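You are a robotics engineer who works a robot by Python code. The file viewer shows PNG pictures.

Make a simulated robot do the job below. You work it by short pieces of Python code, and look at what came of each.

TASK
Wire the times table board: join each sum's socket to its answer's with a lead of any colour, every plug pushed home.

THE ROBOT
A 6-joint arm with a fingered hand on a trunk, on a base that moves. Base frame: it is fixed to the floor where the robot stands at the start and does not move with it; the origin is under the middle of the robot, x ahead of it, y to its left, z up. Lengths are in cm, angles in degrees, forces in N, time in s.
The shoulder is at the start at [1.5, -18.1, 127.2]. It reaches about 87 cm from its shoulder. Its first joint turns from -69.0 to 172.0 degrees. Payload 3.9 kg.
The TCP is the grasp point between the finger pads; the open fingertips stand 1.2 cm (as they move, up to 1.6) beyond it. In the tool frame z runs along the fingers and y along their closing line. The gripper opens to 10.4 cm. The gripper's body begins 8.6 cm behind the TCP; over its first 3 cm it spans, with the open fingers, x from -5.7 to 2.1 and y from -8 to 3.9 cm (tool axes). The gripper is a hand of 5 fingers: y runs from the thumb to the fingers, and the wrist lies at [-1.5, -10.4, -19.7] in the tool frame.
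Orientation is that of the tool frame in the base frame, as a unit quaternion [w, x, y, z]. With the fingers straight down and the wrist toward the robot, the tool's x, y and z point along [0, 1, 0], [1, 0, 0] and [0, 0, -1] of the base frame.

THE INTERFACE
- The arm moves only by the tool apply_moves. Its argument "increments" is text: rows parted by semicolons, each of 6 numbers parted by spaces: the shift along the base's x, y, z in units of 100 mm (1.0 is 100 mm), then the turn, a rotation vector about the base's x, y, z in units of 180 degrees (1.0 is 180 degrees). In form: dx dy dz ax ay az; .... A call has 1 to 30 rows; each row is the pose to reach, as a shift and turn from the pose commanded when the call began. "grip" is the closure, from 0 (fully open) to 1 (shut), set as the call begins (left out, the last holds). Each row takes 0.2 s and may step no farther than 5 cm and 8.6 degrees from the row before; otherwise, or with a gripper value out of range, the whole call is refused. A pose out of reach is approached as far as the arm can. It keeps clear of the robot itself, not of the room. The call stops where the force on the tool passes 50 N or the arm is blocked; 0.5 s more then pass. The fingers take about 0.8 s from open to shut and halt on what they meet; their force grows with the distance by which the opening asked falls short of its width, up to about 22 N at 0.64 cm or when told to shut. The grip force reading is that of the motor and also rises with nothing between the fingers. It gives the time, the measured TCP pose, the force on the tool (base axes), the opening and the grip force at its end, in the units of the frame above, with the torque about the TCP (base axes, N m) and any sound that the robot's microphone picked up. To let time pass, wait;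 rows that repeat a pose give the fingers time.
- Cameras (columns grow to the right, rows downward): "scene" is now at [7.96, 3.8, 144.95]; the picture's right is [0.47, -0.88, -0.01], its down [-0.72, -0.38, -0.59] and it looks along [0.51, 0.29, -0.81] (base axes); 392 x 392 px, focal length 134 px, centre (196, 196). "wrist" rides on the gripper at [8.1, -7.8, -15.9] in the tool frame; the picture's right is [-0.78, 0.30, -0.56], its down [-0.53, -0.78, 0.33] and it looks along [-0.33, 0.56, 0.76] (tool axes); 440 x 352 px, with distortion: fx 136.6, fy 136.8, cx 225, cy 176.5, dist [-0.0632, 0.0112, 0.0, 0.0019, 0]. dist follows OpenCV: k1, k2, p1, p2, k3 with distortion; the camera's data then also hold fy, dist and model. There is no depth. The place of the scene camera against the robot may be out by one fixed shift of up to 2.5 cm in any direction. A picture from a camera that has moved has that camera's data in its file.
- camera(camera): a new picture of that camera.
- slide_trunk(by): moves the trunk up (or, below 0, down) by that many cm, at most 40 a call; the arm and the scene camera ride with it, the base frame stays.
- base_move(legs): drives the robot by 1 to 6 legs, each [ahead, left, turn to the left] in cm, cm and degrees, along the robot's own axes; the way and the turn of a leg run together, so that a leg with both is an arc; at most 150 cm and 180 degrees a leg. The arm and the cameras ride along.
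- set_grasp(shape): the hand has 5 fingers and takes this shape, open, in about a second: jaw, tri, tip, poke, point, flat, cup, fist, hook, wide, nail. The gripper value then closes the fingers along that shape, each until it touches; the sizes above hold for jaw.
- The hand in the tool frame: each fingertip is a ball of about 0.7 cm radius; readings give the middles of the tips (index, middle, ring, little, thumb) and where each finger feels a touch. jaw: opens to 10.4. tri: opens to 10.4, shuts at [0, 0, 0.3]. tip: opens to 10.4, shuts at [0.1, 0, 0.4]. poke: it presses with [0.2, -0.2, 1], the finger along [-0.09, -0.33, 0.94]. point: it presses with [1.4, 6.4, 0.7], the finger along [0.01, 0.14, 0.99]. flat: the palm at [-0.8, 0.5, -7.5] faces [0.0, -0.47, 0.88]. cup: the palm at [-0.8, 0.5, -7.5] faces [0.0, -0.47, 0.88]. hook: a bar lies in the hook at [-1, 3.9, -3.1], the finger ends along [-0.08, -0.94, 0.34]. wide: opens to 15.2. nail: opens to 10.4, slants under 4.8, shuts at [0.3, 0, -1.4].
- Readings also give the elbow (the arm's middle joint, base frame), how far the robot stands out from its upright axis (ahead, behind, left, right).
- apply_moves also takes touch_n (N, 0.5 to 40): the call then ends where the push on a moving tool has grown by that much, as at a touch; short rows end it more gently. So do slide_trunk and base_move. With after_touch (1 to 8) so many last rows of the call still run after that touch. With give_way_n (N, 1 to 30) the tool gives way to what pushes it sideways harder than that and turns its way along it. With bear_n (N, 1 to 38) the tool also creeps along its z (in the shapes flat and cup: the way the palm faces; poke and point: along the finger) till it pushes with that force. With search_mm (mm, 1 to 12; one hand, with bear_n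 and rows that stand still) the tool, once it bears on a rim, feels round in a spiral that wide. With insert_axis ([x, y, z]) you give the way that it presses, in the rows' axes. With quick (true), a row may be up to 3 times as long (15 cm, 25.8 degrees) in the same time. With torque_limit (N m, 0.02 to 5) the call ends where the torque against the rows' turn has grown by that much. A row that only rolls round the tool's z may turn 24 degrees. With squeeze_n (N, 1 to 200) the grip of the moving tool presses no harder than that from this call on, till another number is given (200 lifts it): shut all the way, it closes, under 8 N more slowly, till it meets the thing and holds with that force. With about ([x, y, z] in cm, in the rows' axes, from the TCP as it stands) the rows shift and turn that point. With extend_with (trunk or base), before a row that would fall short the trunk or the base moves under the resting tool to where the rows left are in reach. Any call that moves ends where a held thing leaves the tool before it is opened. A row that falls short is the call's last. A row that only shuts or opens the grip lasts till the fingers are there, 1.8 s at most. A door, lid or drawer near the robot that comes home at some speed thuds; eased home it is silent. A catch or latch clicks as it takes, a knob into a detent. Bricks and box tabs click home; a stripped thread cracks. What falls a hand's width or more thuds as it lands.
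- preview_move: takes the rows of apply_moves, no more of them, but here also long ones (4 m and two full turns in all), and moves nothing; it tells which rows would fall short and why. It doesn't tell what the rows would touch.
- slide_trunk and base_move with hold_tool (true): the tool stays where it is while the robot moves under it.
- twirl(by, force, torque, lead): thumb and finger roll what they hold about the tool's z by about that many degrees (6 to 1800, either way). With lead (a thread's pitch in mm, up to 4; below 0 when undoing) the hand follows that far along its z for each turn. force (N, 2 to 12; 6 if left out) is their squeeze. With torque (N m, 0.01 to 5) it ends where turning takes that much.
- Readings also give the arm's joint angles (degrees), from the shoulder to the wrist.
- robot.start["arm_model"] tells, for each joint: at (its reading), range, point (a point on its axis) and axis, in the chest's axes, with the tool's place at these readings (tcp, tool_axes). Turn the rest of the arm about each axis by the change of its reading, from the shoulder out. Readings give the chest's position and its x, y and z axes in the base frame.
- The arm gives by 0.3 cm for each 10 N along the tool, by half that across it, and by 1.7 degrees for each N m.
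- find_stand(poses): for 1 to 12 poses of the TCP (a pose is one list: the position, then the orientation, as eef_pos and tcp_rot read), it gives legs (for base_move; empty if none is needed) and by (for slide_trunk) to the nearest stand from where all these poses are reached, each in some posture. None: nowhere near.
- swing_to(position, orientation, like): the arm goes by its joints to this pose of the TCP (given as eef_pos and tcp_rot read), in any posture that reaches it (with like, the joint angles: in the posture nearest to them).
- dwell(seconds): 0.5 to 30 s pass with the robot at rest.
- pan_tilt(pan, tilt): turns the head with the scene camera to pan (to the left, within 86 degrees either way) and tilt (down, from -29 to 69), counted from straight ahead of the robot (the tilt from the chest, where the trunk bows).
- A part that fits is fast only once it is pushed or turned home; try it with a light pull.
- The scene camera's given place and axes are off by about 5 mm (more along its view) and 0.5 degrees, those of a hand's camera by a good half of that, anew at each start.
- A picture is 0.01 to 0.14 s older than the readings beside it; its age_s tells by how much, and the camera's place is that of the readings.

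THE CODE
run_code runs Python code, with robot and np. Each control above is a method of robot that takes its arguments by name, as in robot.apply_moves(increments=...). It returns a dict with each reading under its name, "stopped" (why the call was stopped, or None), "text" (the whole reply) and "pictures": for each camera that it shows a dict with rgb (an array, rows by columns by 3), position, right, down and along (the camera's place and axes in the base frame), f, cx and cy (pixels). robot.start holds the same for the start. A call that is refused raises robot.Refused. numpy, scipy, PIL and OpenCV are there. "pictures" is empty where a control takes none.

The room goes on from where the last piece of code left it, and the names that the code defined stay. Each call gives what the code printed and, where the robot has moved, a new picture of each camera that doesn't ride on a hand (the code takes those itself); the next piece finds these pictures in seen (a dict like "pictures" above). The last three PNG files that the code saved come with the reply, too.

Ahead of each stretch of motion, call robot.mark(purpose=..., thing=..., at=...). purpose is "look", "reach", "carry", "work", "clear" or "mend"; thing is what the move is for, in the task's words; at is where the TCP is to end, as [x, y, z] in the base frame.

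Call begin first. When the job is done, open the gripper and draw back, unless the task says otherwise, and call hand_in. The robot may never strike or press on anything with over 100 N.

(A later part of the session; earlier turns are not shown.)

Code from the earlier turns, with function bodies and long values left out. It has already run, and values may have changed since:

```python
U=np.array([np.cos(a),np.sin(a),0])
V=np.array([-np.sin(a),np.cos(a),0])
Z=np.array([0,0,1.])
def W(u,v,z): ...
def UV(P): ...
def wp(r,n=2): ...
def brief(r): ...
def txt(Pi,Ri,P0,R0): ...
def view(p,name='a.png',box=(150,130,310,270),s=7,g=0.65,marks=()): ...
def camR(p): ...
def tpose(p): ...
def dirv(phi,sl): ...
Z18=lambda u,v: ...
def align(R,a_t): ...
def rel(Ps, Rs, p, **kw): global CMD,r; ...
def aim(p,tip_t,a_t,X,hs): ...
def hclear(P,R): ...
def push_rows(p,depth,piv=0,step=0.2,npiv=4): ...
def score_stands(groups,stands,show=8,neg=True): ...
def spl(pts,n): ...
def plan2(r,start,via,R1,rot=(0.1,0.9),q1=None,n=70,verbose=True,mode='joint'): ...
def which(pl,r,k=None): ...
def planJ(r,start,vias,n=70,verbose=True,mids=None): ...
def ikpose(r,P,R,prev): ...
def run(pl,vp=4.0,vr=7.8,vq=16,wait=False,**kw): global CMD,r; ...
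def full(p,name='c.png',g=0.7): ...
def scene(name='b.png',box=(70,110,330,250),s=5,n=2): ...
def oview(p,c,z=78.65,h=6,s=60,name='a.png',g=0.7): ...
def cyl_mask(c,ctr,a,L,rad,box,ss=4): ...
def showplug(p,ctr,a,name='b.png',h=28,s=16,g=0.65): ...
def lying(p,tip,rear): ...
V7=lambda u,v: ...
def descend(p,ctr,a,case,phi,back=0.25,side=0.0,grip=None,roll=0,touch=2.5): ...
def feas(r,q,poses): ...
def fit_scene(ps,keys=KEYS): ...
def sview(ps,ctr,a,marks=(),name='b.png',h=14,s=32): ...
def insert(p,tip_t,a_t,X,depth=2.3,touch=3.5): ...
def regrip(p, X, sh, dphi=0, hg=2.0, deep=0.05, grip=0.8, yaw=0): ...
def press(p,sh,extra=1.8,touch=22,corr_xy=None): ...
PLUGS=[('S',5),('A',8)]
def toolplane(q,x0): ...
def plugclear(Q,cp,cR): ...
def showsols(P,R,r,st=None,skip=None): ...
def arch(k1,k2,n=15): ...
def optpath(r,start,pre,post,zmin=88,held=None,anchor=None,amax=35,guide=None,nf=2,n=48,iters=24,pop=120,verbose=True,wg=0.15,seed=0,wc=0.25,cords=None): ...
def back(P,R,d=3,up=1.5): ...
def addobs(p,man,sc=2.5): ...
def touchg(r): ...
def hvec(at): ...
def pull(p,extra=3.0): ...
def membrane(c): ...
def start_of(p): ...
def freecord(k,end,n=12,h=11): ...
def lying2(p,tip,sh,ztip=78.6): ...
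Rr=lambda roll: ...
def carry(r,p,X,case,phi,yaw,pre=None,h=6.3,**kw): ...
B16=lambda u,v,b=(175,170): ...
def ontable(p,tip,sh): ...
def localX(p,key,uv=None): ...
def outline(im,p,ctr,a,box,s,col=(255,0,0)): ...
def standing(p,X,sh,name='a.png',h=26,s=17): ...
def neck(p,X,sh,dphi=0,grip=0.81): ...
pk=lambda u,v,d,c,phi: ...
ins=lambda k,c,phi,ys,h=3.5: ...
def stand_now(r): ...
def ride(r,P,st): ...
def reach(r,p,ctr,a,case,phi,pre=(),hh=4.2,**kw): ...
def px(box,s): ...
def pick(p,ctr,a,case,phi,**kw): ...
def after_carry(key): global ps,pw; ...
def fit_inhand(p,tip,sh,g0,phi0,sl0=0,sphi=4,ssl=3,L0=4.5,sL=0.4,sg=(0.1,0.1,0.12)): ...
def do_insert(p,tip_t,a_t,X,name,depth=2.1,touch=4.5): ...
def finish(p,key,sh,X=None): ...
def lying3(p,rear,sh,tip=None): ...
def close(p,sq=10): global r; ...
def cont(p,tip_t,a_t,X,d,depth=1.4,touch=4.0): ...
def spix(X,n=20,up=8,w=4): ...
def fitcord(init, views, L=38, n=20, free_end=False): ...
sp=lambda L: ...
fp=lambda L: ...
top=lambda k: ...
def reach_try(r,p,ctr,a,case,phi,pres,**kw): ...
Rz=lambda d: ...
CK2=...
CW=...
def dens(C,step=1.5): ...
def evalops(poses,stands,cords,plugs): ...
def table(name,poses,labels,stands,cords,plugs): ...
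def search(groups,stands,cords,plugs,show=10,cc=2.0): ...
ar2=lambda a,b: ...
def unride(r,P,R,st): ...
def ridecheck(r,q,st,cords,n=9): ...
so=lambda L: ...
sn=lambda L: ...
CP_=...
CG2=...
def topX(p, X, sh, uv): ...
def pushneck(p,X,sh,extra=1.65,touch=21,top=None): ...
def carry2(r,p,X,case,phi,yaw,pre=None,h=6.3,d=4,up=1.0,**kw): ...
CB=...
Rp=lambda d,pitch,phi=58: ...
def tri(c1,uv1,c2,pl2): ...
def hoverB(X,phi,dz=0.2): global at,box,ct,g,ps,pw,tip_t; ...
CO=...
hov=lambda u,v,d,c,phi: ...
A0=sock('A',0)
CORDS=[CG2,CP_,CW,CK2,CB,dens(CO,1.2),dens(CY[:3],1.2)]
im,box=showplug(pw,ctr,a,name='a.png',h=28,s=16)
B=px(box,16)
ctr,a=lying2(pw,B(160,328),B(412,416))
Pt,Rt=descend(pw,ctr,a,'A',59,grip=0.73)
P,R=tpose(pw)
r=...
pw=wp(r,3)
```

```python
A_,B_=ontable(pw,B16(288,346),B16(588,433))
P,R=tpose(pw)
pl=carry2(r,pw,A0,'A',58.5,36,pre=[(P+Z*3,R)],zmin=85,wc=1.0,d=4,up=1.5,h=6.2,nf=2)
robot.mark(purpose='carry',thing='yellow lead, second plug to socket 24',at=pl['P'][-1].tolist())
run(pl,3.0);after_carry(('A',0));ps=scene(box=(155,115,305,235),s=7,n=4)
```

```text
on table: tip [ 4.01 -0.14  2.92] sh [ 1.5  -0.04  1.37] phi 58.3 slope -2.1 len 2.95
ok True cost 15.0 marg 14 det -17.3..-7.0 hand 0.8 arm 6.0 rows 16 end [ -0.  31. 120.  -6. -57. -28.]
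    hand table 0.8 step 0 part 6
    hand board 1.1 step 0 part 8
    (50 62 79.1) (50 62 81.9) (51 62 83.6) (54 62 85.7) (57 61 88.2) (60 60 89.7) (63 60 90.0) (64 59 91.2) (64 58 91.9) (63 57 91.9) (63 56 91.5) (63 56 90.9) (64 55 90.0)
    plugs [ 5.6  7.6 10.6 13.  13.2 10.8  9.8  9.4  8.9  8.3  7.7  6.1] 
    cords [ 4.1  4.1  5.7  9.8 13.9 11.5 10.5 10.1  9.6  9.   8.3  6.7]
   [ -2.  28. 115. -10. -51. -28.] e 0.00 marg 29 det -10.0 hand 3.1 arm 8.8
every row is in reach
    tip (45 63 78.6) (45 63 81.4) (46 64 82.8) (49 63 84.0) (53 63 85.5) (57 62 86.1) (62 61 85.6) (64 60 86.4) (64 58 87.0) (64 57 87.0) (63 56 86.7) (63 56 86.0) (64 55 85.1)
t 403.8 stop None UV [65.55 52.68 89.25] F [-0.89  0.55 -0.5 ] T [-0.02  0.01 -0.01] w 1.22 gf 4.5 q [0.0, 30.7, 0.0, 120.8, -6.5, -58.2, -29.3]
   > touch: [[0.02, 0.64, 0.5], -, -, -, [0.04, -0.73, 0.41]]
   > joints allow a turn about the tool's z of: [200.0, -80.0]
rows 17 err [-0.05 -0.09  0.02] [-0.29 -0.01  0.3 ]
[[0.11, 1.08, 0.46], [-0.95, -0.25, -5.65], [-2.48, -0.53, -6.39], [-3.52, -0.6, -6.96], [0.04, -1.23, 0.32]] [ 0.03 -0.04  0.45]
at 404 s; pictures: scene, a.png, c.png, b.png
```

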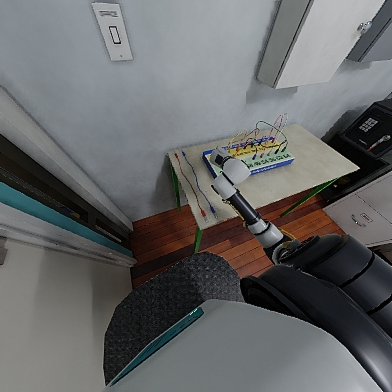

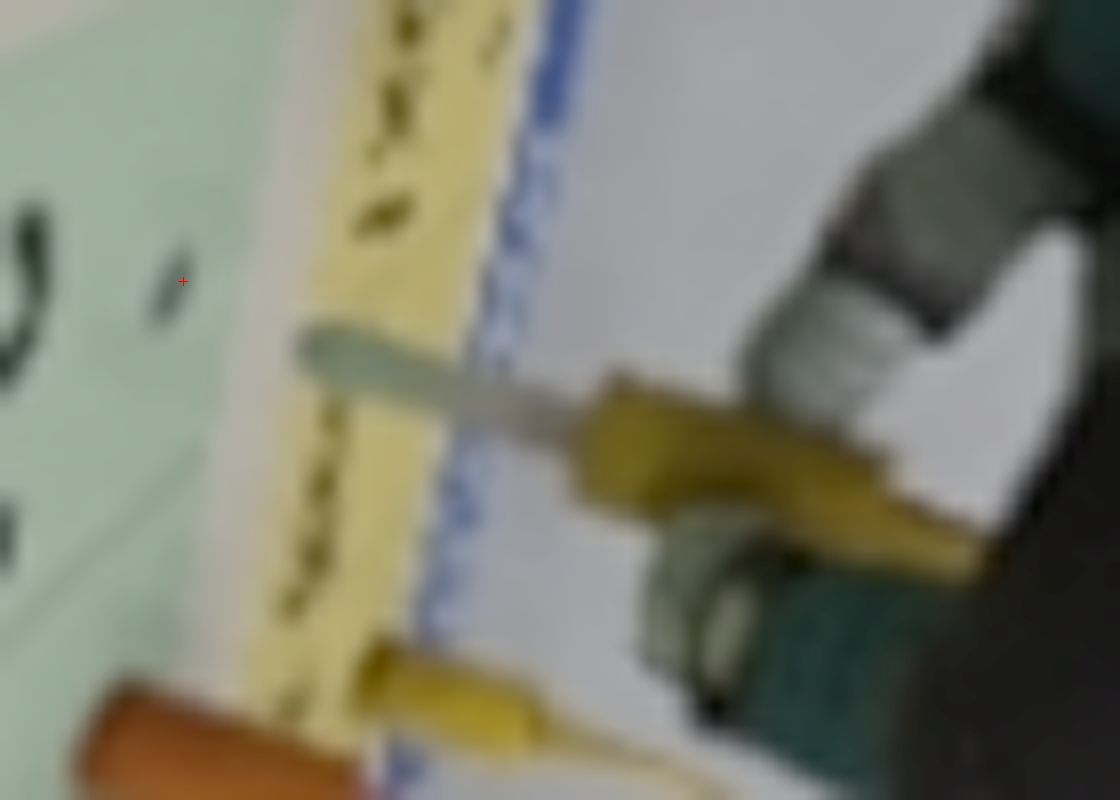

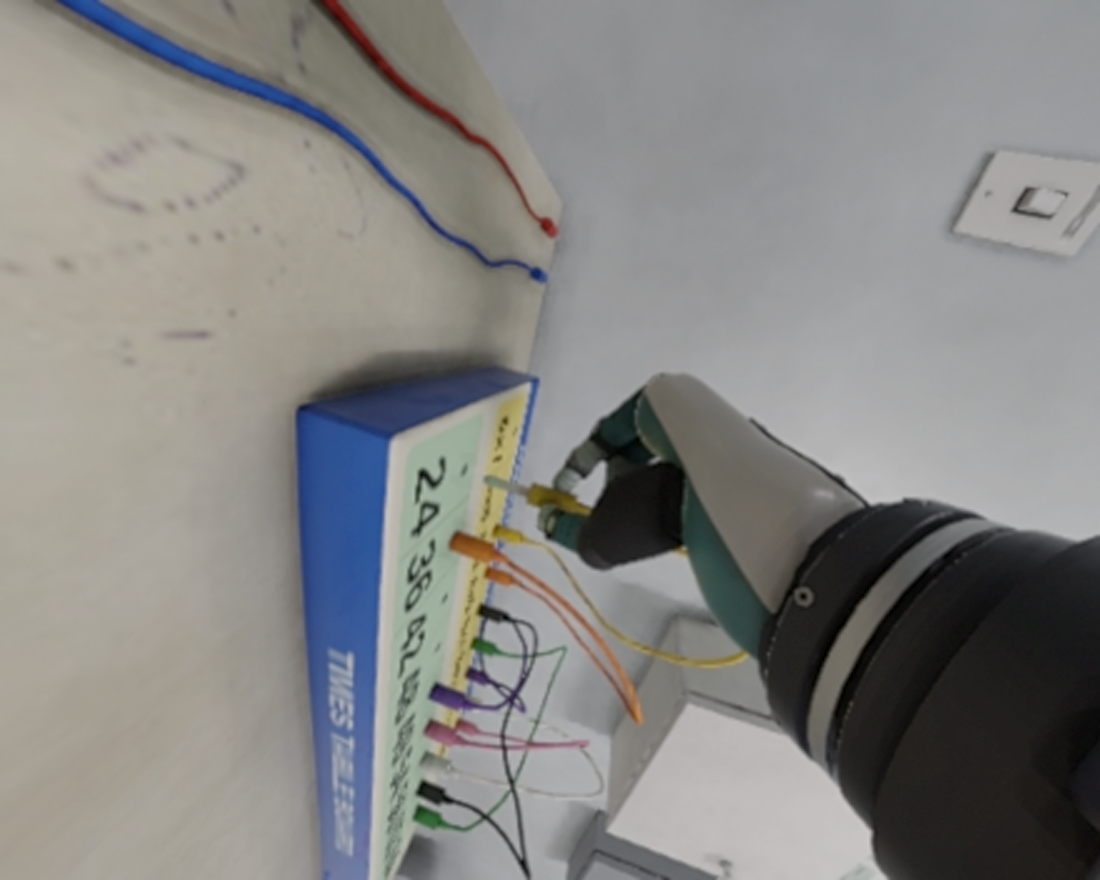

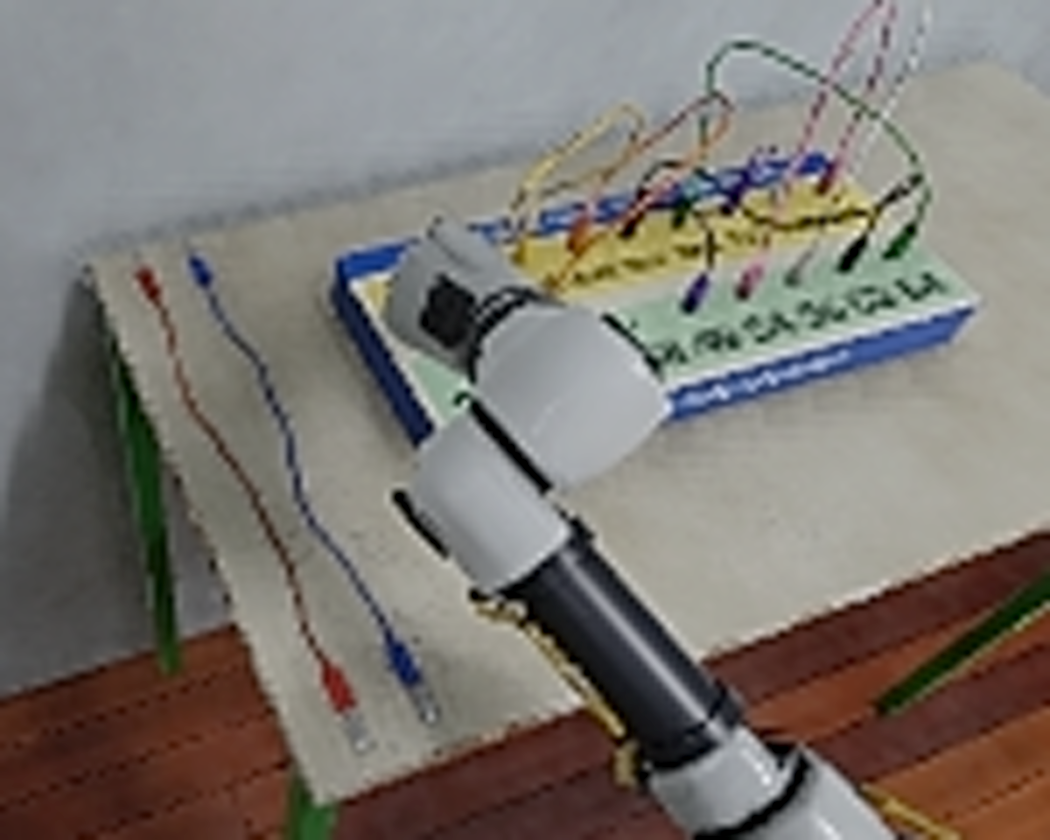

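```python
tip_t,a_t=fit_inhand(pw,B16(295,341),B16(590,441),touchg(r)*[1,0,1]+[0,-0.07,0.03],58.3,sl0=-1,sphi=3,ssl=2.5,L0=4.6)
X=localX(pw,('A',0),B16(171,289))
pw=do_insert(pw,tip_t,a_t,X,'yellow lead, second plug into socket 24',depth=1.45,touch=4.0)
```

```text
g [ 0.02 -0.08  0.51] phi 57.8 slope 0.4 L 4.66 tip [ 3.97 -0.05  2.99] sd [0.07 0.08 0.17] res [-0.36  0.09  0.39 -0.16 -0.05 -0.12  0.18 -0.17  0.57  0.15]
socket off [-0.08 -0.08 -0.07]
   [ -0.  32. 119.  -5. -57. -29.] e 0.00 marg 25 det -9.1 hand 6.3 arm 11.1
   [ -1.  29. 116.  -8. -53. -29.] e 0.00 marg 28 det -9.8 hand 4.0 arm 9.6
t 407.0 stop None UV [65.68 52.83 86.93] F [-1.23  0.43  2.1 ] T [-0.02  0.01 -0.02] w 1.23 gf 7.4 q [-0.4, 28.3, 0.0, 117.6, -7.5, -55.2, -30.3]
   > touch: [[0.01, 0.57, 0.54], -, -, -, [0.01, -0.67, 0.37]]
   > joints allow a turn about the tool's z of: [200.0, -90.0]
tip - socket [ 0.09  0.04 -1.07]
at 407 s; pictures: scene, a.png
```

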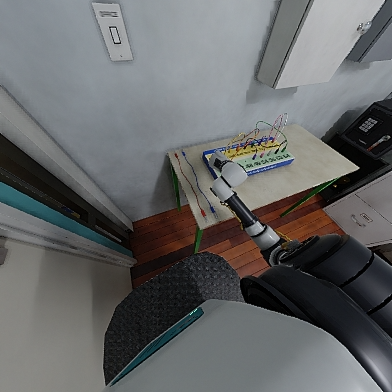

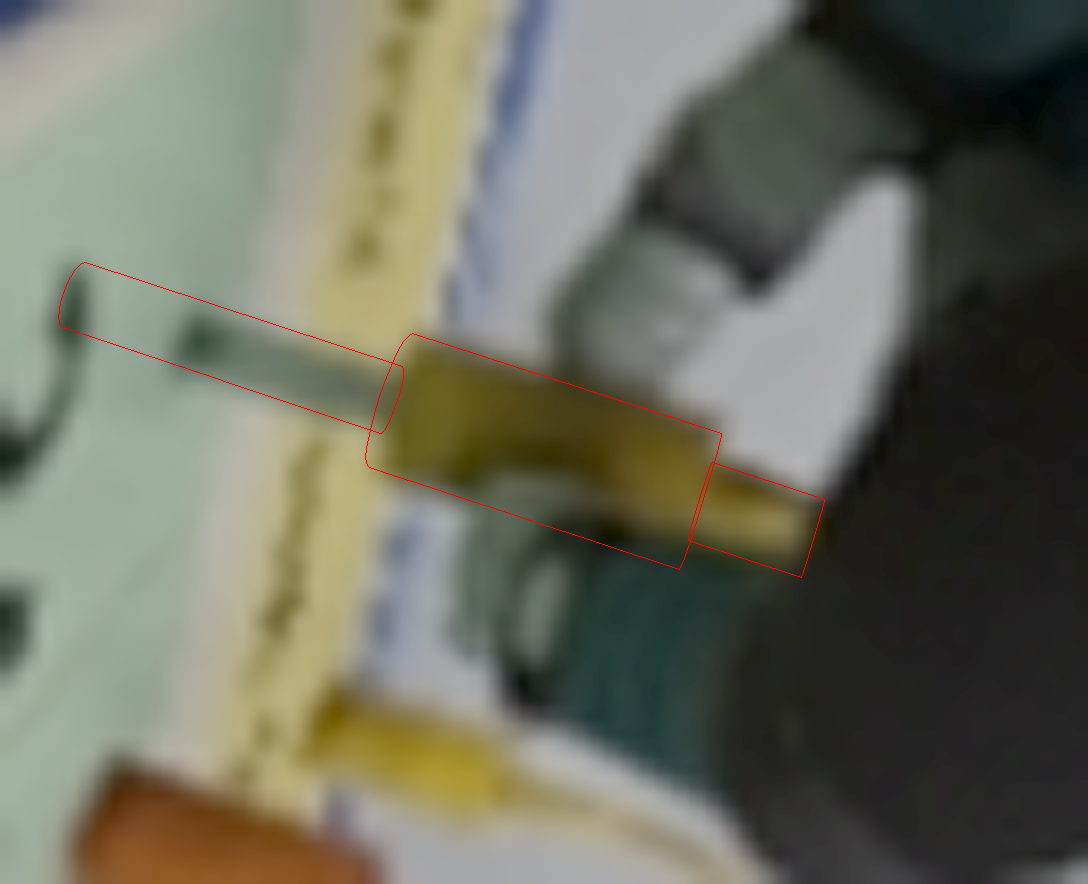

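```python
X=A0-U*0.03
pw=neck(pw,X,1.9);im,box=standing(pw,X,1.9,h=26,s=17);print(box,r['fingertips'][0],r['fingertips'][4])
```

```text
t 408.5 stop None UV [65.79 52.7  88.34] F [-0.19  0.46 -0.4 ] T [ 0.01 -0.01 -0.02] w 1.89 gf 0.0 q [0.4, 30.0, 0.0, 119.3, -5.9, -57.8, -30.1]
   > joints allow a turn about the tool's z of: [200.0, -80.0]
pinch point - socket [-0.07 -0.11  5.04]
[180 170 244 222] [-0.05, 1.67, 0.41] [0.02, -1.73, 0.38]
at 409 s; pictures: scene, a.png
```

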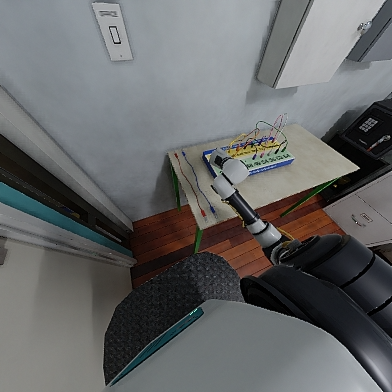

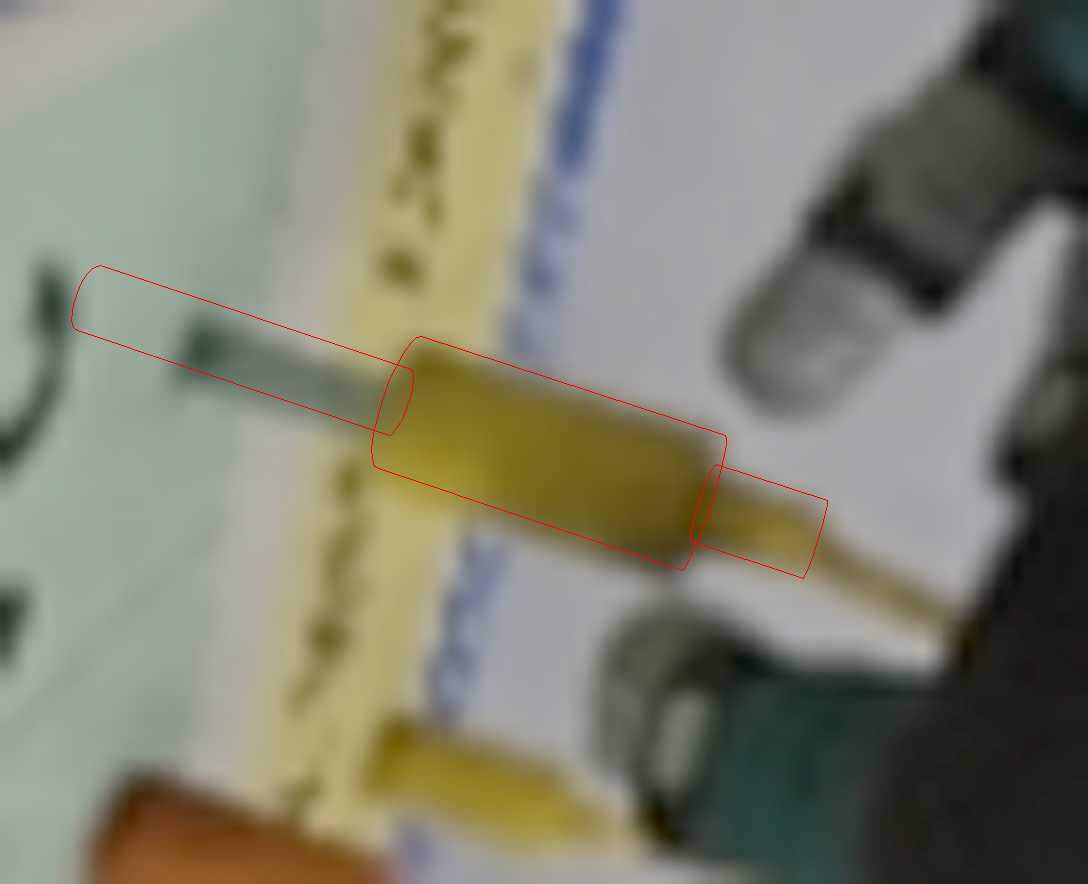

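```python
robot.mark(purpose='work',thing='yellow lead, push second plug home in socket 24',at=(A0+Z*3.4).tolist())
pw=finish(pw,('A',0),1.85,X=X-U*0.05-V*0.07);full(pw);ps=scene(box=(170,115,290,225),s=9,n=8)
```

```text
t 411.4 stop None UV [65.9  52.93 85.87] F [ 0.83  0.4  10.1 ] T [-0.01 -0.06 -0.01] w 0.45 gf 10.5 q [-0.8, 27.2, 0.0, 115.9, -9.0, -52.5, -30.2]
   > touch: [[0.2, 0.26, 0.52], -, -, -, [-0.38, -0.8, 0.24]]
   > joints allow a turn about the tool's z of: [190.0, -140.0]
   > heard: snap
pinch point - socket [0.07 0.16 2.74]
t 412.5 stop None UV [65.83 52.66 86.45] F [ 0.91 -0.45 -0.2 ] T [ 0.   -0.02  0.02] w 0.31 gf 4.2 q [-0.4, 28.0, 0.0, 116.9, -7.7, -54.5, -30.3]
   > touch: [[0.39, 0.38, 0.62], -, -, -, [-0.04, -0.62, 0.38]]
   > joints allow a turn about the tool's z of: [200.0, -100.0]
TCP [65.74 52.85 86.61]
HOME ('A', 0)
at 413 s; pictures: scene, a.png, c.png, b.png
```

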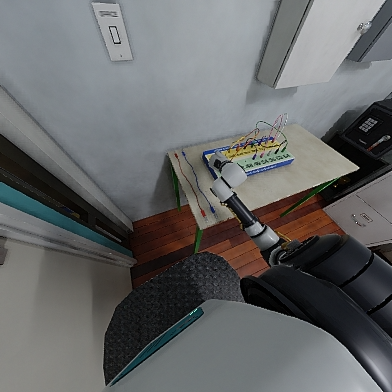

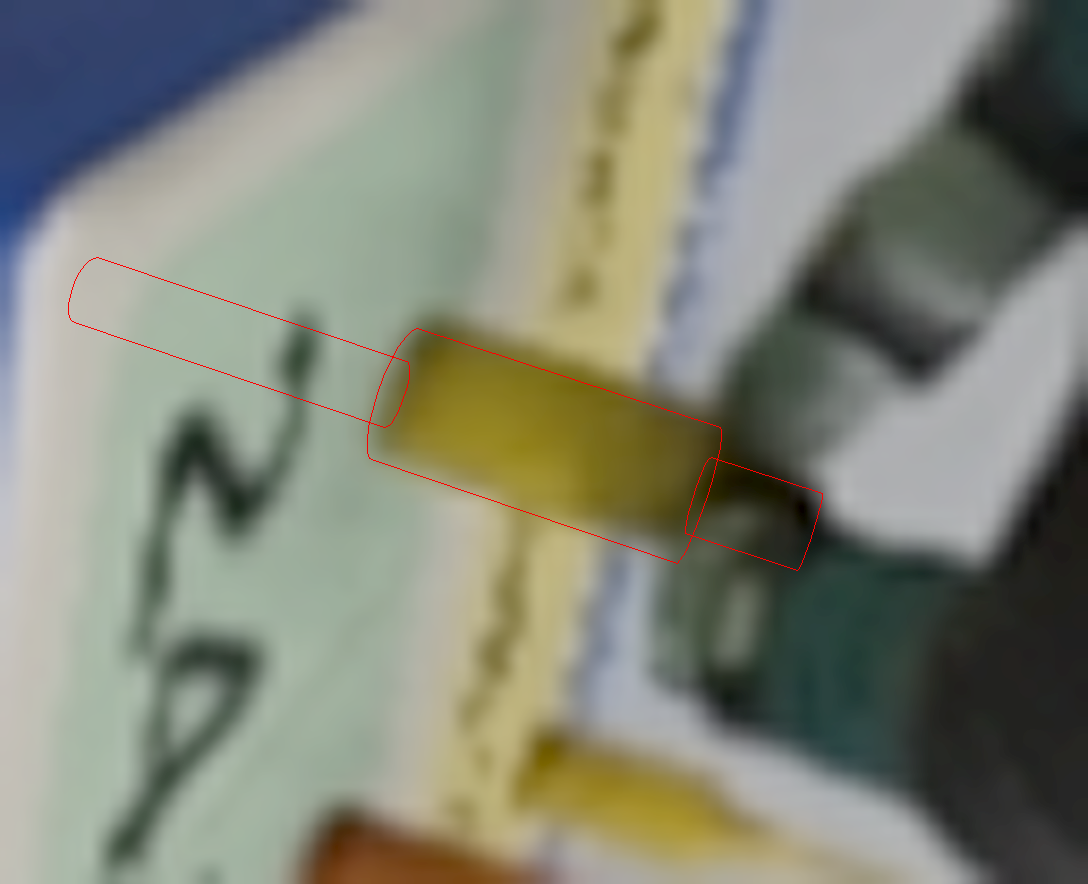

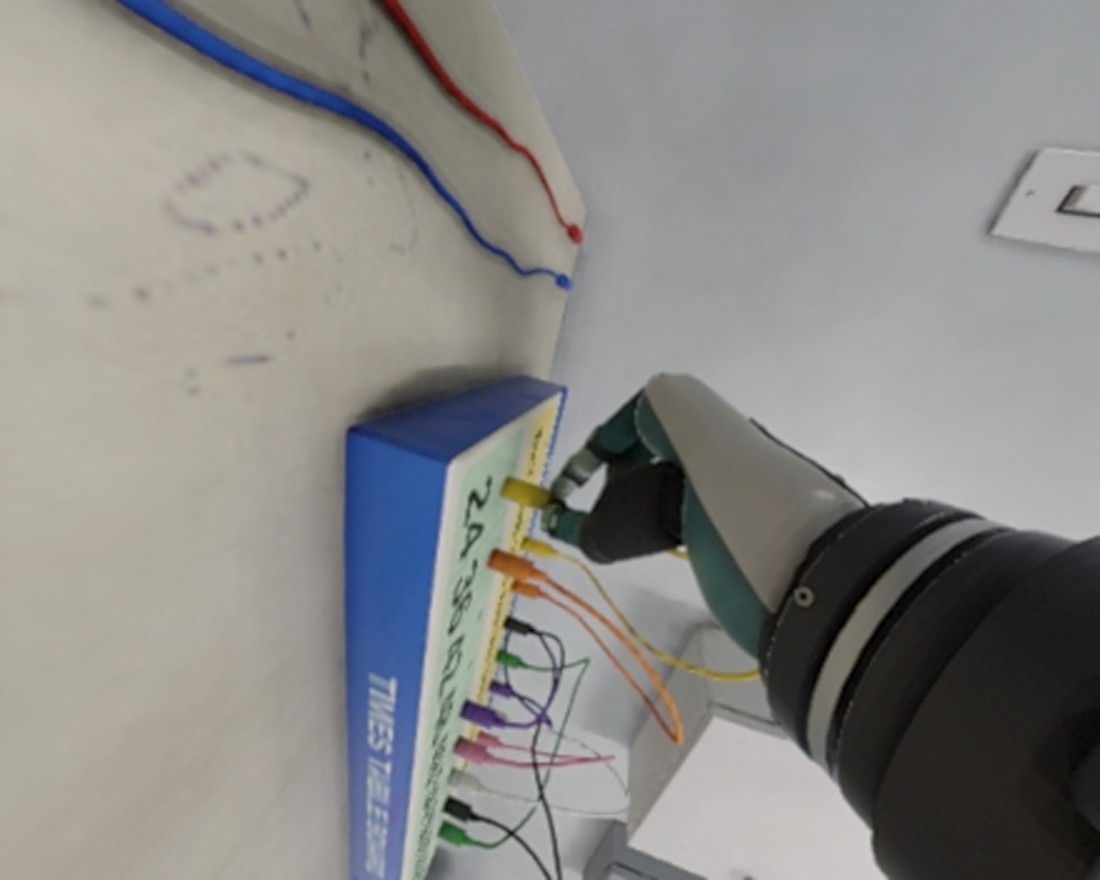

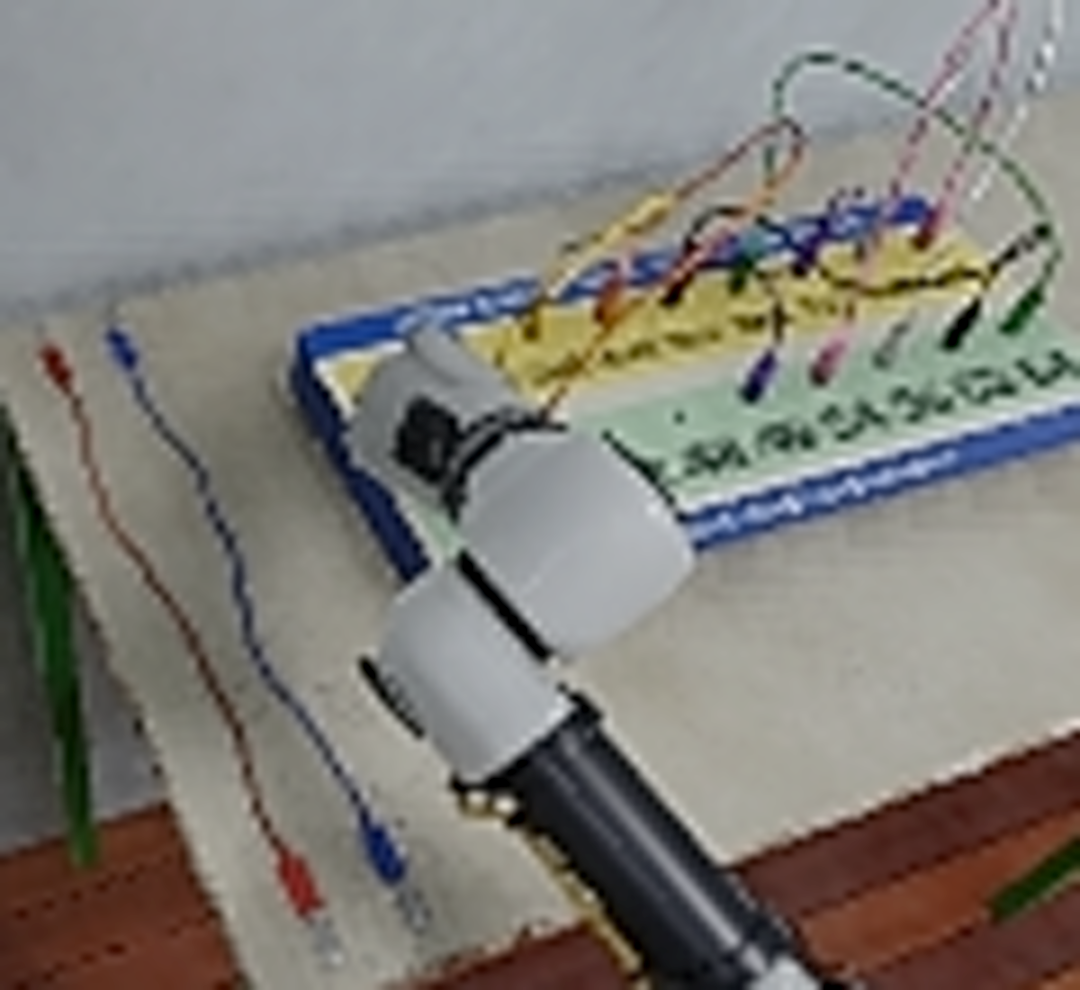

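```python
import inspect
ps=scene(box=(155,115,305,235),s=7)
print(PLUGS,len(CORDS));print(stand_now(r))
```

```text
[('S', 5), ('A', 8), ('S', 6), ('A', 4), ('A', 6), ('S', 7), ('A', 5), ('S', 8), ('A', 7), ('S', 4), ('S', 3), ('A', 1), ('S', 2), ('A', 0)] 7
(np.float64(10.730473235369749), np.float64(88.34296261811132), 7.800000000000001, 117.53)
at 413 s; pictures: b.png
```

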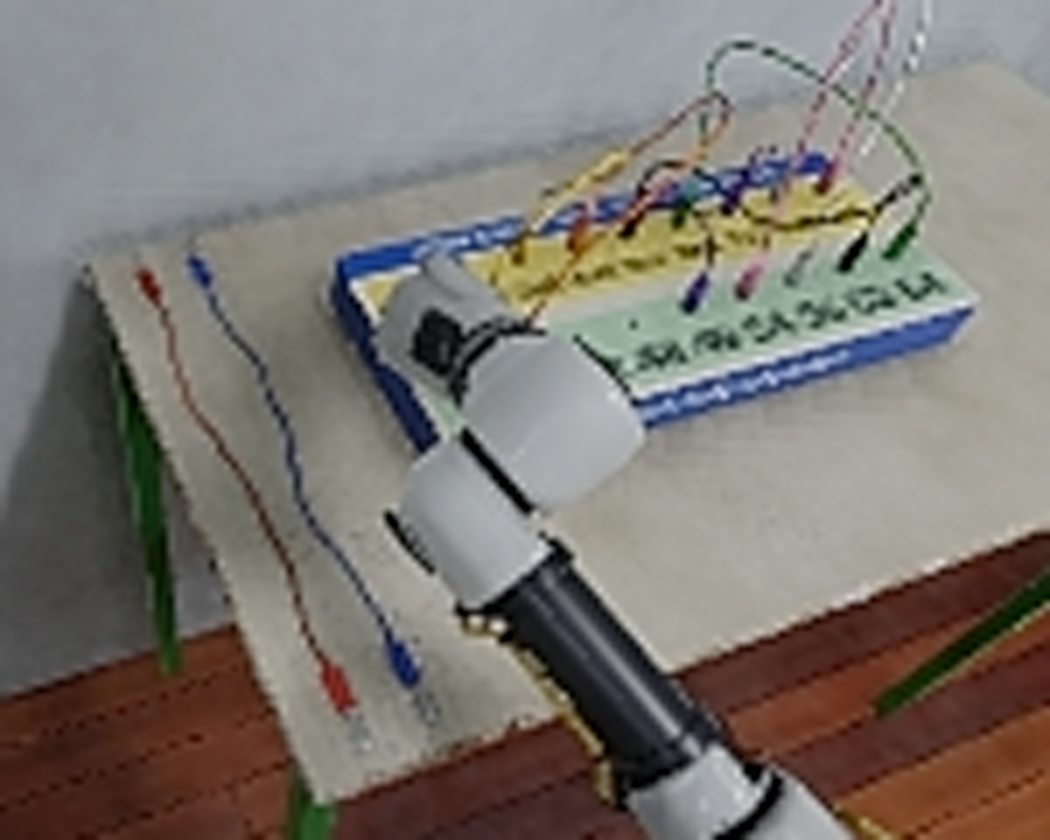

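```python
pw=wp(r,4);full(pw)
CY=np.array([top(('S',2)),[75,41.5,91],[73.5,40.5,96],[70.5,40,99.5],[67.5,42,99.5],[65.5,46.5,96],[65.5,51,91],top(('A',0))])
print([len(c) for c in CORDS]);print(np.round(CO,0))
cords=[CG2,CP_,CW,CK2,CB,CO,CY]
groups=[[pk(87.6,65.8,0,'A',59)],[hov(87.6,65.8,0,'A',59)],ins(('S',1),'A',58,[-10,0,10,20]),[pk(49,67,155,'A',59)],ins(('A',3),'A',58,[70,80,90,100]),
        [pk(87.9,70.5,0,'A',59)],[hov(87.9,70.5,0,'A',59)],ins(('S',0),'A',58,[-10,0,10,20]),[pk(49,71,155,'A',59)],ins(('A',2),'A',58,[70,80,90,100])]
stands=[(10.7,88.3,h,z) for h in (-3,0,3,5,7.8,10,13,16,20,24) for z in (114,117.5,121)]
G,B=search(groups,stands,cords,PLUGS,show=30)
```

```text
[20, 26, 20, 20, 20, 33, 7]
[[75. 37. 87.]
 [74. 34. 89.]
 [73. 33. 91.]
 [73. 32. 93.]
 [72. 31. 94.]
 [71. 31. 96.]
 [69. 32. 97.]
 [69. 33. 99.]
 [69. 35. 98.]
 [69. 36. 97.]
 [68. 38. 96.]
 [67. 39. 96.]
 [66. 41. 96.]
 [65. 42. 96.]
 [65. 42. 94.]
 [66. 43. 93.]
 [66. 44. 91.]
 [66. 45. 90.]
 [66. 46. 88.]
 [66. 47. 87.]]
(10.7, 88.3, 7.8, 114) [16 14 26 27 18  6  3 24 22 11] [0 0 0 0 3 0 0 0 0 3]
(10.7, 88.3, 5, 114) [ 9  7 29 19 23  0 -4 25 15 25] [0 0 0 0 3 0 0 0 0 3]
(10.7, 88.3, 13, 117.5) [ 26  26  39  34   8  18  17  35  30 -99] [0 0 0 0 3 0 0 0 0 0]
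(10.7, 88.3, 10, 117.5) [ 18  21  37  29  14 -99  10  31  25  13] [0 0 0 0 3 0 0 1 0 3]
(10.7, 88.3, 10, 114) [ 22  20  24  31  13  11   9  22  27 -99] [0 0 0 0 3 0 0 0 0 0]
(10.7, 88.3, 7.8, 117.5) [  6  15  35  23  17 -99   4  30  20  19] [0 0 1 0 2 0 0 1 0 3]
(10.7, 88.3, 20, 121) [ 27  34  48  24 -99  18  29  51  29 -99] [0 0 1 0 0 0 0 3 0 0]
(10.7, 88.3, 24, 121) [ 35  36  46  10 -99  29  34  48  15 -99] [0 0 1 0 0 0 0 2 0 0]
(10.7, 88.3, 16, 121) [ 14  30  47  37   4 -99  25  46  35 -99] [0 0 1 0 3 0 0 3 0 0]
(10.7, 88.3, 16, 117.5) [ 30  30  38  23 -99  26  25  35  29 -99] [0 0 3 0 0 0 0 0 0 0]
(10.7, 88.3, 3, 114) [  5   2  29  14  29 -99  -9  22  10  30] [0 0 0 0 2 0 0 1 0 3]
(10.7, 88.3, 20, 117.5) [ 34  33  41   7 -99  30  30  39  14 -99] [0 0 2 0 0 0 0 3 0 0]
(10.7, 88.3, 13, 121) [-99  26  46  33   8 -99  18  43  30   8] [0 0 2 0 3 0 0 3 0 3]
(10.7, 88.3, 10, 121) [-99  21  44  26  14 -99  10  38  23  15] [0 0 3 0 2 0 0 3 0 3]
(10.7, 88.3, 16, 114) [ 30  30  34   7 -99  26  25  18  16 -99] [0 0 3 0 0 0 0 3 0 0]
(10.7, 88.3, 13, 114) [ 27  27  25  22 -99  19  17  19  26 -99] [0 0 3 0 0 0 0 0 0 0]
(10.7, 88.3, 7.8, 121) [-99  15  42  21  18 -99   5  35  18  21] [0 0 3 0 2 0 0 3 0 2]
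(10.7, 88.3, 5, 121) [-99   9  38  15  27 -99   0  31  13  28] [0 0 3 0 1 0 0 3 0 2]
(10.7, 88.3, 5, 117.5) [-99   8  33  16  25 -99  -3  29  13  25] [0 0 1 0 2 0 0 2 0 3]
(10.7, 88.3, 3, 117.5) [-99   3  33  12  28 -99  -7  29   9  30] [0 0 2 0 2 0 0 3 0 2]
(10.7, 88.3, 0, 117.5) [-99  -4  32   7  32 -99 -13  25   4  39] [0 0 3 0 1 0 0 3 0 2]
(10.7, 88.3, 0, 114) [-99  -6  26   7  35 -99 -16  18   4  34] [0 0 1 0 2 0 0 2 0 3]
(10.7, 88.3, 3, 121) [-99   5  36  12  32 -99 -99  29  10  32] [0 0 3 0 1 0 0 3 0 2]
(10.7, 88.3, 24, 117.5) [ 39  30  40 -99 -99  34  30  41 -99 -99] [0 0 1 0 0 0 0 2 0 0]
(10.7, 88.3, 20, 114) [ 35  28  35 -99 -99  30  27  29 -99 -99] [0 0 2 0 0 0 0 3 0 0]
(10.7, 88.3, 24, 114) [ 34  25  35 -99 -99  34  25  32 -99 -99] [0 0 1 0 0 0 0 2 0 0]
(10.7, 88.3, -3, 114) [-99 -13  23   1  38 -99 -22  15 -99  41] [0 0 2 0 2 0 0 3 0 2]
(10.7, 88.3, 0, 121) [-99 -99  32   7  37 -99 -99  25   6  35] [0 0 3 0 1 0 0 3 0 2]
(10.7, 88.3, -3, 121) [-99 -99  28   3  39 -99 -99  17   2  43] [0 0 3 0 1 0 0 3 0 1]
(10.7, 88.3, -3, 117.5) [-99 -10  28   2  41 -99 -99  15 -99  42] [0 0 3 0 1 0 0 3 0 2]
at 413 s; pictures: c.png
```

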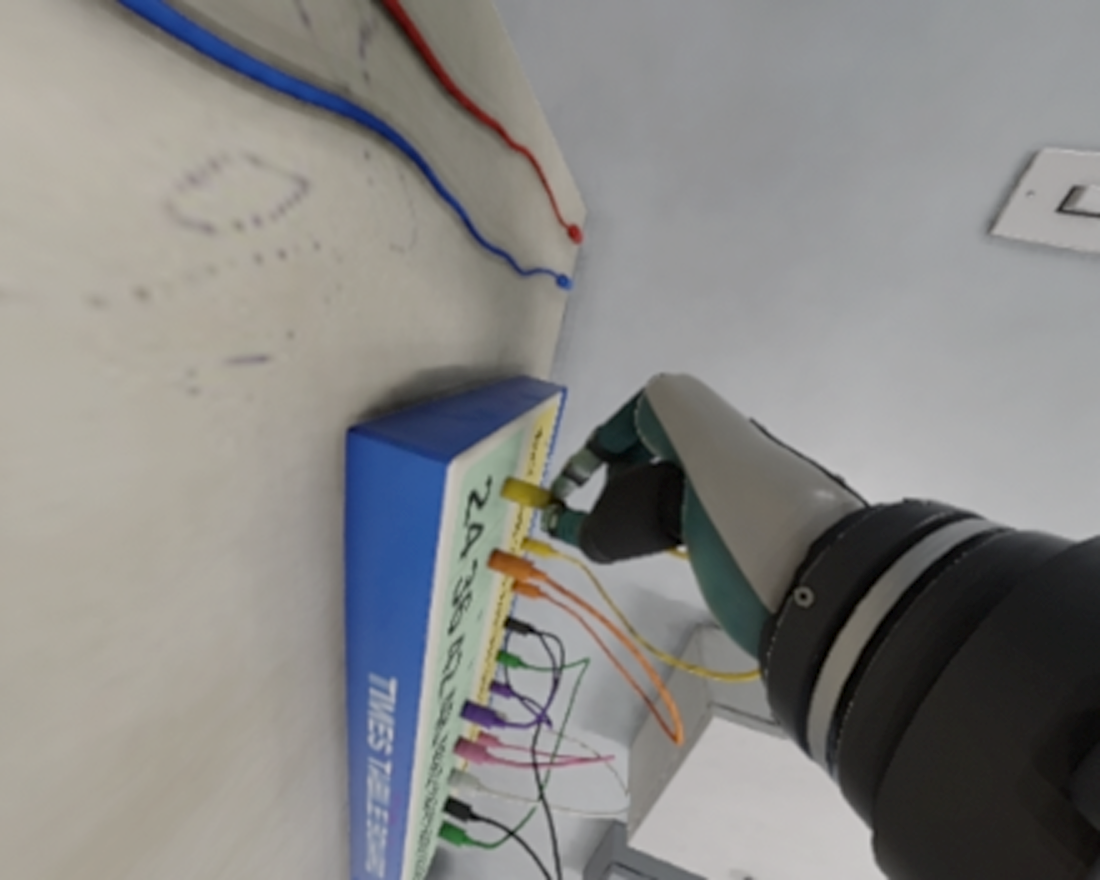

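```python
stands=[(11,v,h,z) for v in (72,76,80,84,88) for h in (6,9,12,15,18,21,25,30) for z in (113,115.5,117.5,120)]
G,B=search(groups,stands,cords,PLUGS,show=16)
print('blue only');Gb=G[:,:5].min(1)
for k in np.argsort(-Gb)[:8]: print(stands[k],np.round(G[k]).astype(int),B[k])
print('red only');Gb=G[:,5:].min(1)
for k in np.argsort(-Gb)[:8]: print(stands[k],np.round(G[k]).astype(int),B[k])
```

```text
(11, 88, 9, 115.5) [18 17 31 29 15  8  6 30 25  6] [0 0 0 0 3 0 0 0 0 3]
(11, 88, 6, 113) [10  8 20 23 21  0 -3 20 18 16] [0 0 0 0 3 0 0 0 0 3]
(11, 84, 6, 113) [  2  -2  19  18  18  -8 -12  16  12   9] [0 0 0 0 3 0 0 0 0 3]
(11, 88, 15, 120) [ 21  28  44  36   4   9  22  40  33 -99] [0 0 1 0 3 0 0 3 0 0]
(11, 88, 12, 117.5) [ 25  25  38  34   9  16  14  33  30 -99] [0 0 0 0 3 0 0 0 0 0]
(11, 88, 12, 120) [  8  25  43  32  10 -99  14  38  29   8] [0 0 3 0 3 0 0 3 0 3]
(11, 88, 12, 115.5) [ 25  25  30  30   6  15  13  27  27 -99] [0 0 0 0 3 0 0 0 0 0]
(11, 88, 9, 117.5) [ 17  17  36  27  15 -99   6  31  23  15] [0 0 0 0 3 0 0 1 0 3]
(11, 88, 21, 120) [ 35  35  46  15 -99  29  30  49  20 -99] [0 0 1 0 0 0 0 3 0 0]
(11, 88, 6, 115.5) [ 11   9  32  21  21 -99  -2  26  17  22] [0 0 0 0 3 0 0 0 0 3]
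(11, 88, 18, 120) [ 29  32  45  26 -99  21  27  44  31 -99] [0 0 1 0 0 0 0 3 0 0]
(11, 88, 9, 113) [ 18  17  18  29  12   8   5  16  25 -99] [0 0 0 0 3 0 0 0 0 0]
(11, 84, 21, 120) [ 31  31  43  20 -99  23  26  39  27 -99] [0 0 1 0 0 0 0 3 0 0]
(11, 84, 25, 120) [ 35  32  40   7 -99  31  31  46  14 -99] [0 0 1 0 0 0 0 3 0 0]
(11, 84, 9, 117.5) [  9   7  31  23  15 -99  -3  26  18  10] [0 0 0 0 3 0 0 1 0 3]
(11, 88, 15, 117.5) [ 28  28  40  26 -99  23  22  35  29 -99] [0 0 3 0 0 0 0 0 0 0]
blue only
(11, 88, 9, 115.5) [18 17 31 29 15  8  6 30 25  6] [0 0 0 0 3 0 0 0 0 3]
(11, 88, 9, 117.5) [ 17  17  36  27  15 -99   6  31  23  15] [0 0 0 0 3 0 0 1 0 3]
(11, 88, 9, 113) [ 18  17  18  29  12   8   5  16  25 -99] [0 0 0 0 3 0 0 0 0 0]
(11, 88, 12, 117.5) [ 25  25  38  34   9  16  14  33  30 -99] [0 0 0 0 3 0 0 0 0 0]
(11, 88, 6, 115.5) [ 11   9  32  21  21 -99  -2  26  17  22] [0 0 0 0 3 0 0 0 0 3]
(11, 88, 6, 113) [10  8 20 23 21  0 -3 20 18 16] [0 0 0 0 3 0 0 0 0 3]
(11, 88, 12, 120) [  8  25  43  32  10 -99  14  38  29   8] [0 0 3 0 3 0 0 3 0 3]
(11, 84, 9, 117.5) [  9   7  31  23  15 -99  -3  26  18  10] [0 0 0 0 3 0 0 1 0 3]
red only
(11, 88, 9, 115.5) [18 17 31 29 15  8  6 30 25  6] [0 0 0 0 3 0 0 0 0 3]
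(11, 88, 6, 113) [10  8 20 23 21  0 -3 20 18 16] [0 0 0 0 3 0 0 0 0 3]
(11, 84, 6, 113) [  2  -2  19  18  18  -8 -12  16  12   9] [0 0 0 0 3 0 0 0 0 3]
(11, 72, 6, 113) [-99 -27   1 -99   6 -99 -99 -18 -99   9] [0 0 3 0 3 0 0 0 0 0]
(11, 72, 9, 113) [-99 -20   7   4 -99 -99 -28  -9 -99 -99] [0 0 2 0 0 0 0 3 0 0]
(11, 72, 9, 115.5) [-99 -19  12   5 -99 -99 -99  -7   0   7] [0 0 3 0 0 0 0 3 0 3]
(11, 72, 6, 117.5) [-99 -99   4   2  21 -99 -99 -14 -99  19] [0 0 3 0 3 0 0 3 0 0]
(11, 72, 6, 115.5) [-99 -25   3   1  16 -99 -99 -16 -99  15] [0 0 3 0 3 0 0 0 0 0]
at 413 s; pictures: none, as the robot has not moved
```

```python
for st in [None,(10.7,88.3,10,117.5),(10.7,88.3,12,117.5)]:
    print(st)
    for P,R in [pk(87.6,65.8,0,'A',59),hov(87.6,65.8,0,'A',59)]+ins(('A',3),'A',58,[70,80,90,100,110]): showsols(P,R,r,st)
print(robot.start['arm_model'])
```

```text
None
    [ 65  -1  11 -51 -59 132] marg 9 det -7.1 hand 1.1 arm 7.9 plug 16.4 ('A', 0) part 7
    [ 55  -2  42 -45 -73 116] marg 21 det -27.9 hand 6.1 arm 12.6 plug 14.9 ('A', 0) part 7
    none
    none
    [  -1   77   66  148  -56 -155] marg 16 det -8.6 hand 4.1 arm 11.6 plug 2.1 ('A', 4) part 2
    [  18   68   54  130  -77 -155] marg 17 det -11.4 hand 4.1 arm 10.5 plug 1.5 ('A', 4) part 2
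    [  48   59   27  102 -101 -166] marg 6 det -2.9 hand 4.1 arm 9.5 plug 0.9 ('A', 4) part 2
(10.7, 88.3, 10, 117.5)
    [ 61   1  20 -48 -62 128] marg 18 det -12.9 hand 1.1 arm 8.0 plug 16.4 ('A', 0) part 7
    [ 54   0  45 -43 -75 115] marg 23 det -29.1 hand 6.2 arm 12.1 plug 14.9 ('A', 0) part 7
    none
    none
    [ -10   83   64  161  -55 -163] marg 3 det -7.0 hand 4.1 arm 11.7 plug 2.1 ('A', 4) part 2
    [  11   72   54  137  -75 -158] marg 14 det -10.4 hand 4.1 arm 10.5 plug 1.5 ('A', 4) part 2
    [  40   62   32  111  -99 -165] marg 7 det -5.3 hand 4.1 arm 9.5 plug 0.9 ('A', 4) part 2
(10.7, 88.3, 12, 117.5)
    [ 58   3  26 -45 -64 126] marg 24 det -17.1 hand 1.1 arm 8.1 plug 16.4 ('A', 0) part 7
    [ 52   2  48 -41 -76 115] marg 25 det -30.2 hand 6.2 arm 11.5 plug 14.9 ('A', 0) part 7
    none
    none
    none
    [   4   76   53  146  -73 -162] marg 10 det -9.2 hand 4.1 arm 10.5 plug 1.5 ('A', 4) part 2
    [  34   65   33  117  -97 -165] marg 7 det -5.7 hand 4.1 arm 9.5 plug 0.9 ('A', 4) part 2
{'at': [-21.04, 114.87, 0.0, 125.88, 54.7, -34.82, 69.01], 'range': [[-66.0, 170.0], [-23.0, 147.0], [0.0, 0.0], [2.0, 144.0], [-164.0, 164.0], [-115.0, 115.0], [-172.0, 172.0]], 'point': [[3.93, -10.7, 0.15], [3.93, -17.67, 0.17], [5.43, -26.66, 4.1], [11.71, -47.65, 12.2], [20.19, -44.7, 7.46], [38.48, -35.98, 0.27], [41.88, -36.01, -4.06]], 'axis': [[-0.0001, -1.0, 0.0036], [-0.9335, 0.0014, 0.3586], [0.0, 0.0, 0.0], [0.3253, 0.4236, 0.8454], [0.668, 0.5298, -0.5226], [0.7342, -0.3549, 0.5788], [0.6176, -0.005, -0.7865]], 'slides': [False, False, False, False, False, False, False], 'tcp': [49.32, -34.6, -19.25], 'tool_axes': [[0.0003, 1.0, -0.0061], [0.9998, -0.0001, 0.0199], [0.0199, -0.0061, -0.9998]]}
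at 413 s; pictures: none, as the robot has not moved
```

```python
P,R=tpose(pw)
b1=back(P,R,4.5,1.5);b2=back(P,R,7,4.0)
print(UV(P),UV(b1[0]),UV(b2[0]))
q=np.array(r['joint angles']);print(feas(r,q,[b1,b2]))
Ps=[P,P+(b1[0]-P)*0.25,P+(b1[0]-P)*0.65,b1[0]+(b2[0]-b1[0])*0.3,b1[0]+(b2[0]-b1[0])*0.8,b2[0]]
print(robot.preview_move(increments=txt(Ps,[R]*len(Ps),P,R))['text'][:200])
q2=ikpose(r,*b2,q);ridecheck(r,q2,(10.73,88.34,10.4,117.5),cords,n=3)
```

```text
[65.74 52.85 86.61] [63.1  56.5  88.11] [61.63 58.52 90.61]
   [ -1.  20. 124. -12. -60. -36.] e 0.02 marg 20 det -9.1 hand 5.7 arm 10.5
   [  0.  14. 130. -13. -67. -42.] e 0.01 marg 14 det -8.2 hand 8.5 arm 11.4
True
every row is in reach
fingertips at the last pose, as now bent (base frame): [[45.1, 72.8, 90.1], [40.9, 75.0, 94.1], [41.0, 74.6, 96.0], [41.1, 74.5, 97.2], [44.0, 71.2, 90.3]]
leg [-0.0, -0.0, 2.6]
  base [11. 88.] tcp [61. 58. 90.] hand 8.3 arm 11.6 cords 9.2
  base [11. 88.] tcp [62. 59. 90.] hand 8.5 arm 11.2 cords 10.2
  base [11. 88.] tcp [63. 60. 90.] hand 8.9 arm 10.9 cords 11.0
at 413 s; pictures: scene
```

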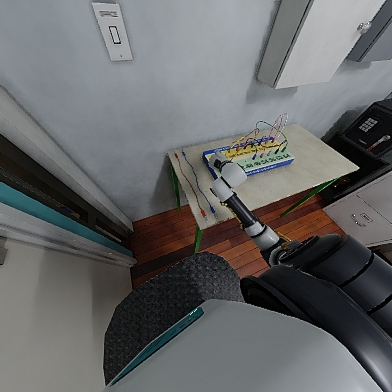

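```python
robot.mark(purpose='clear',thing='yellow plug in the 24 socket',at=b2[0].tolist())
rel(Ps,[R]*len(Ps),pw,grip=0.73)
robot.mark(purpose='reach',thing='blue lead, far plug',at=W(87.6,65.8,79.3).tolist())
r=robot.base_move(legs=[[0,0,2.6]]);brief(r);print(stand_now(r))
pw=wp(r,4);full(pw);ps=scene(box=(155,115,305,235),s=7)
```

```text
t 415.1 stop None UV [61.78 58.52 90.32] F [ 0.57  0.98 -0.3 ] T [ 0.02 -0.01  0.  ] w 2.79 gf 0.1 q [0.6, 13.7, 0.0, 130.3, -13.5, -67.0, -42.6]
   > joints allow a turn about the tool's z of: [110.0, -60.0]
t 415.9 stop None UV [63.03 60.86 90.34] F [-0.84 -0.81  0.2 ] T [-0.03 -0.   -0.03] w 2.79 gf 0.0 q [0.6, 13.7, 0.0, 130.2, -13.5, -67.1, -42.6]
(np.float64(11.320245460547527), np.float64(88.65080790784117), 10.600000000000001, 117.56)
at 416 s; pictures: scene, c.png, b.png
```

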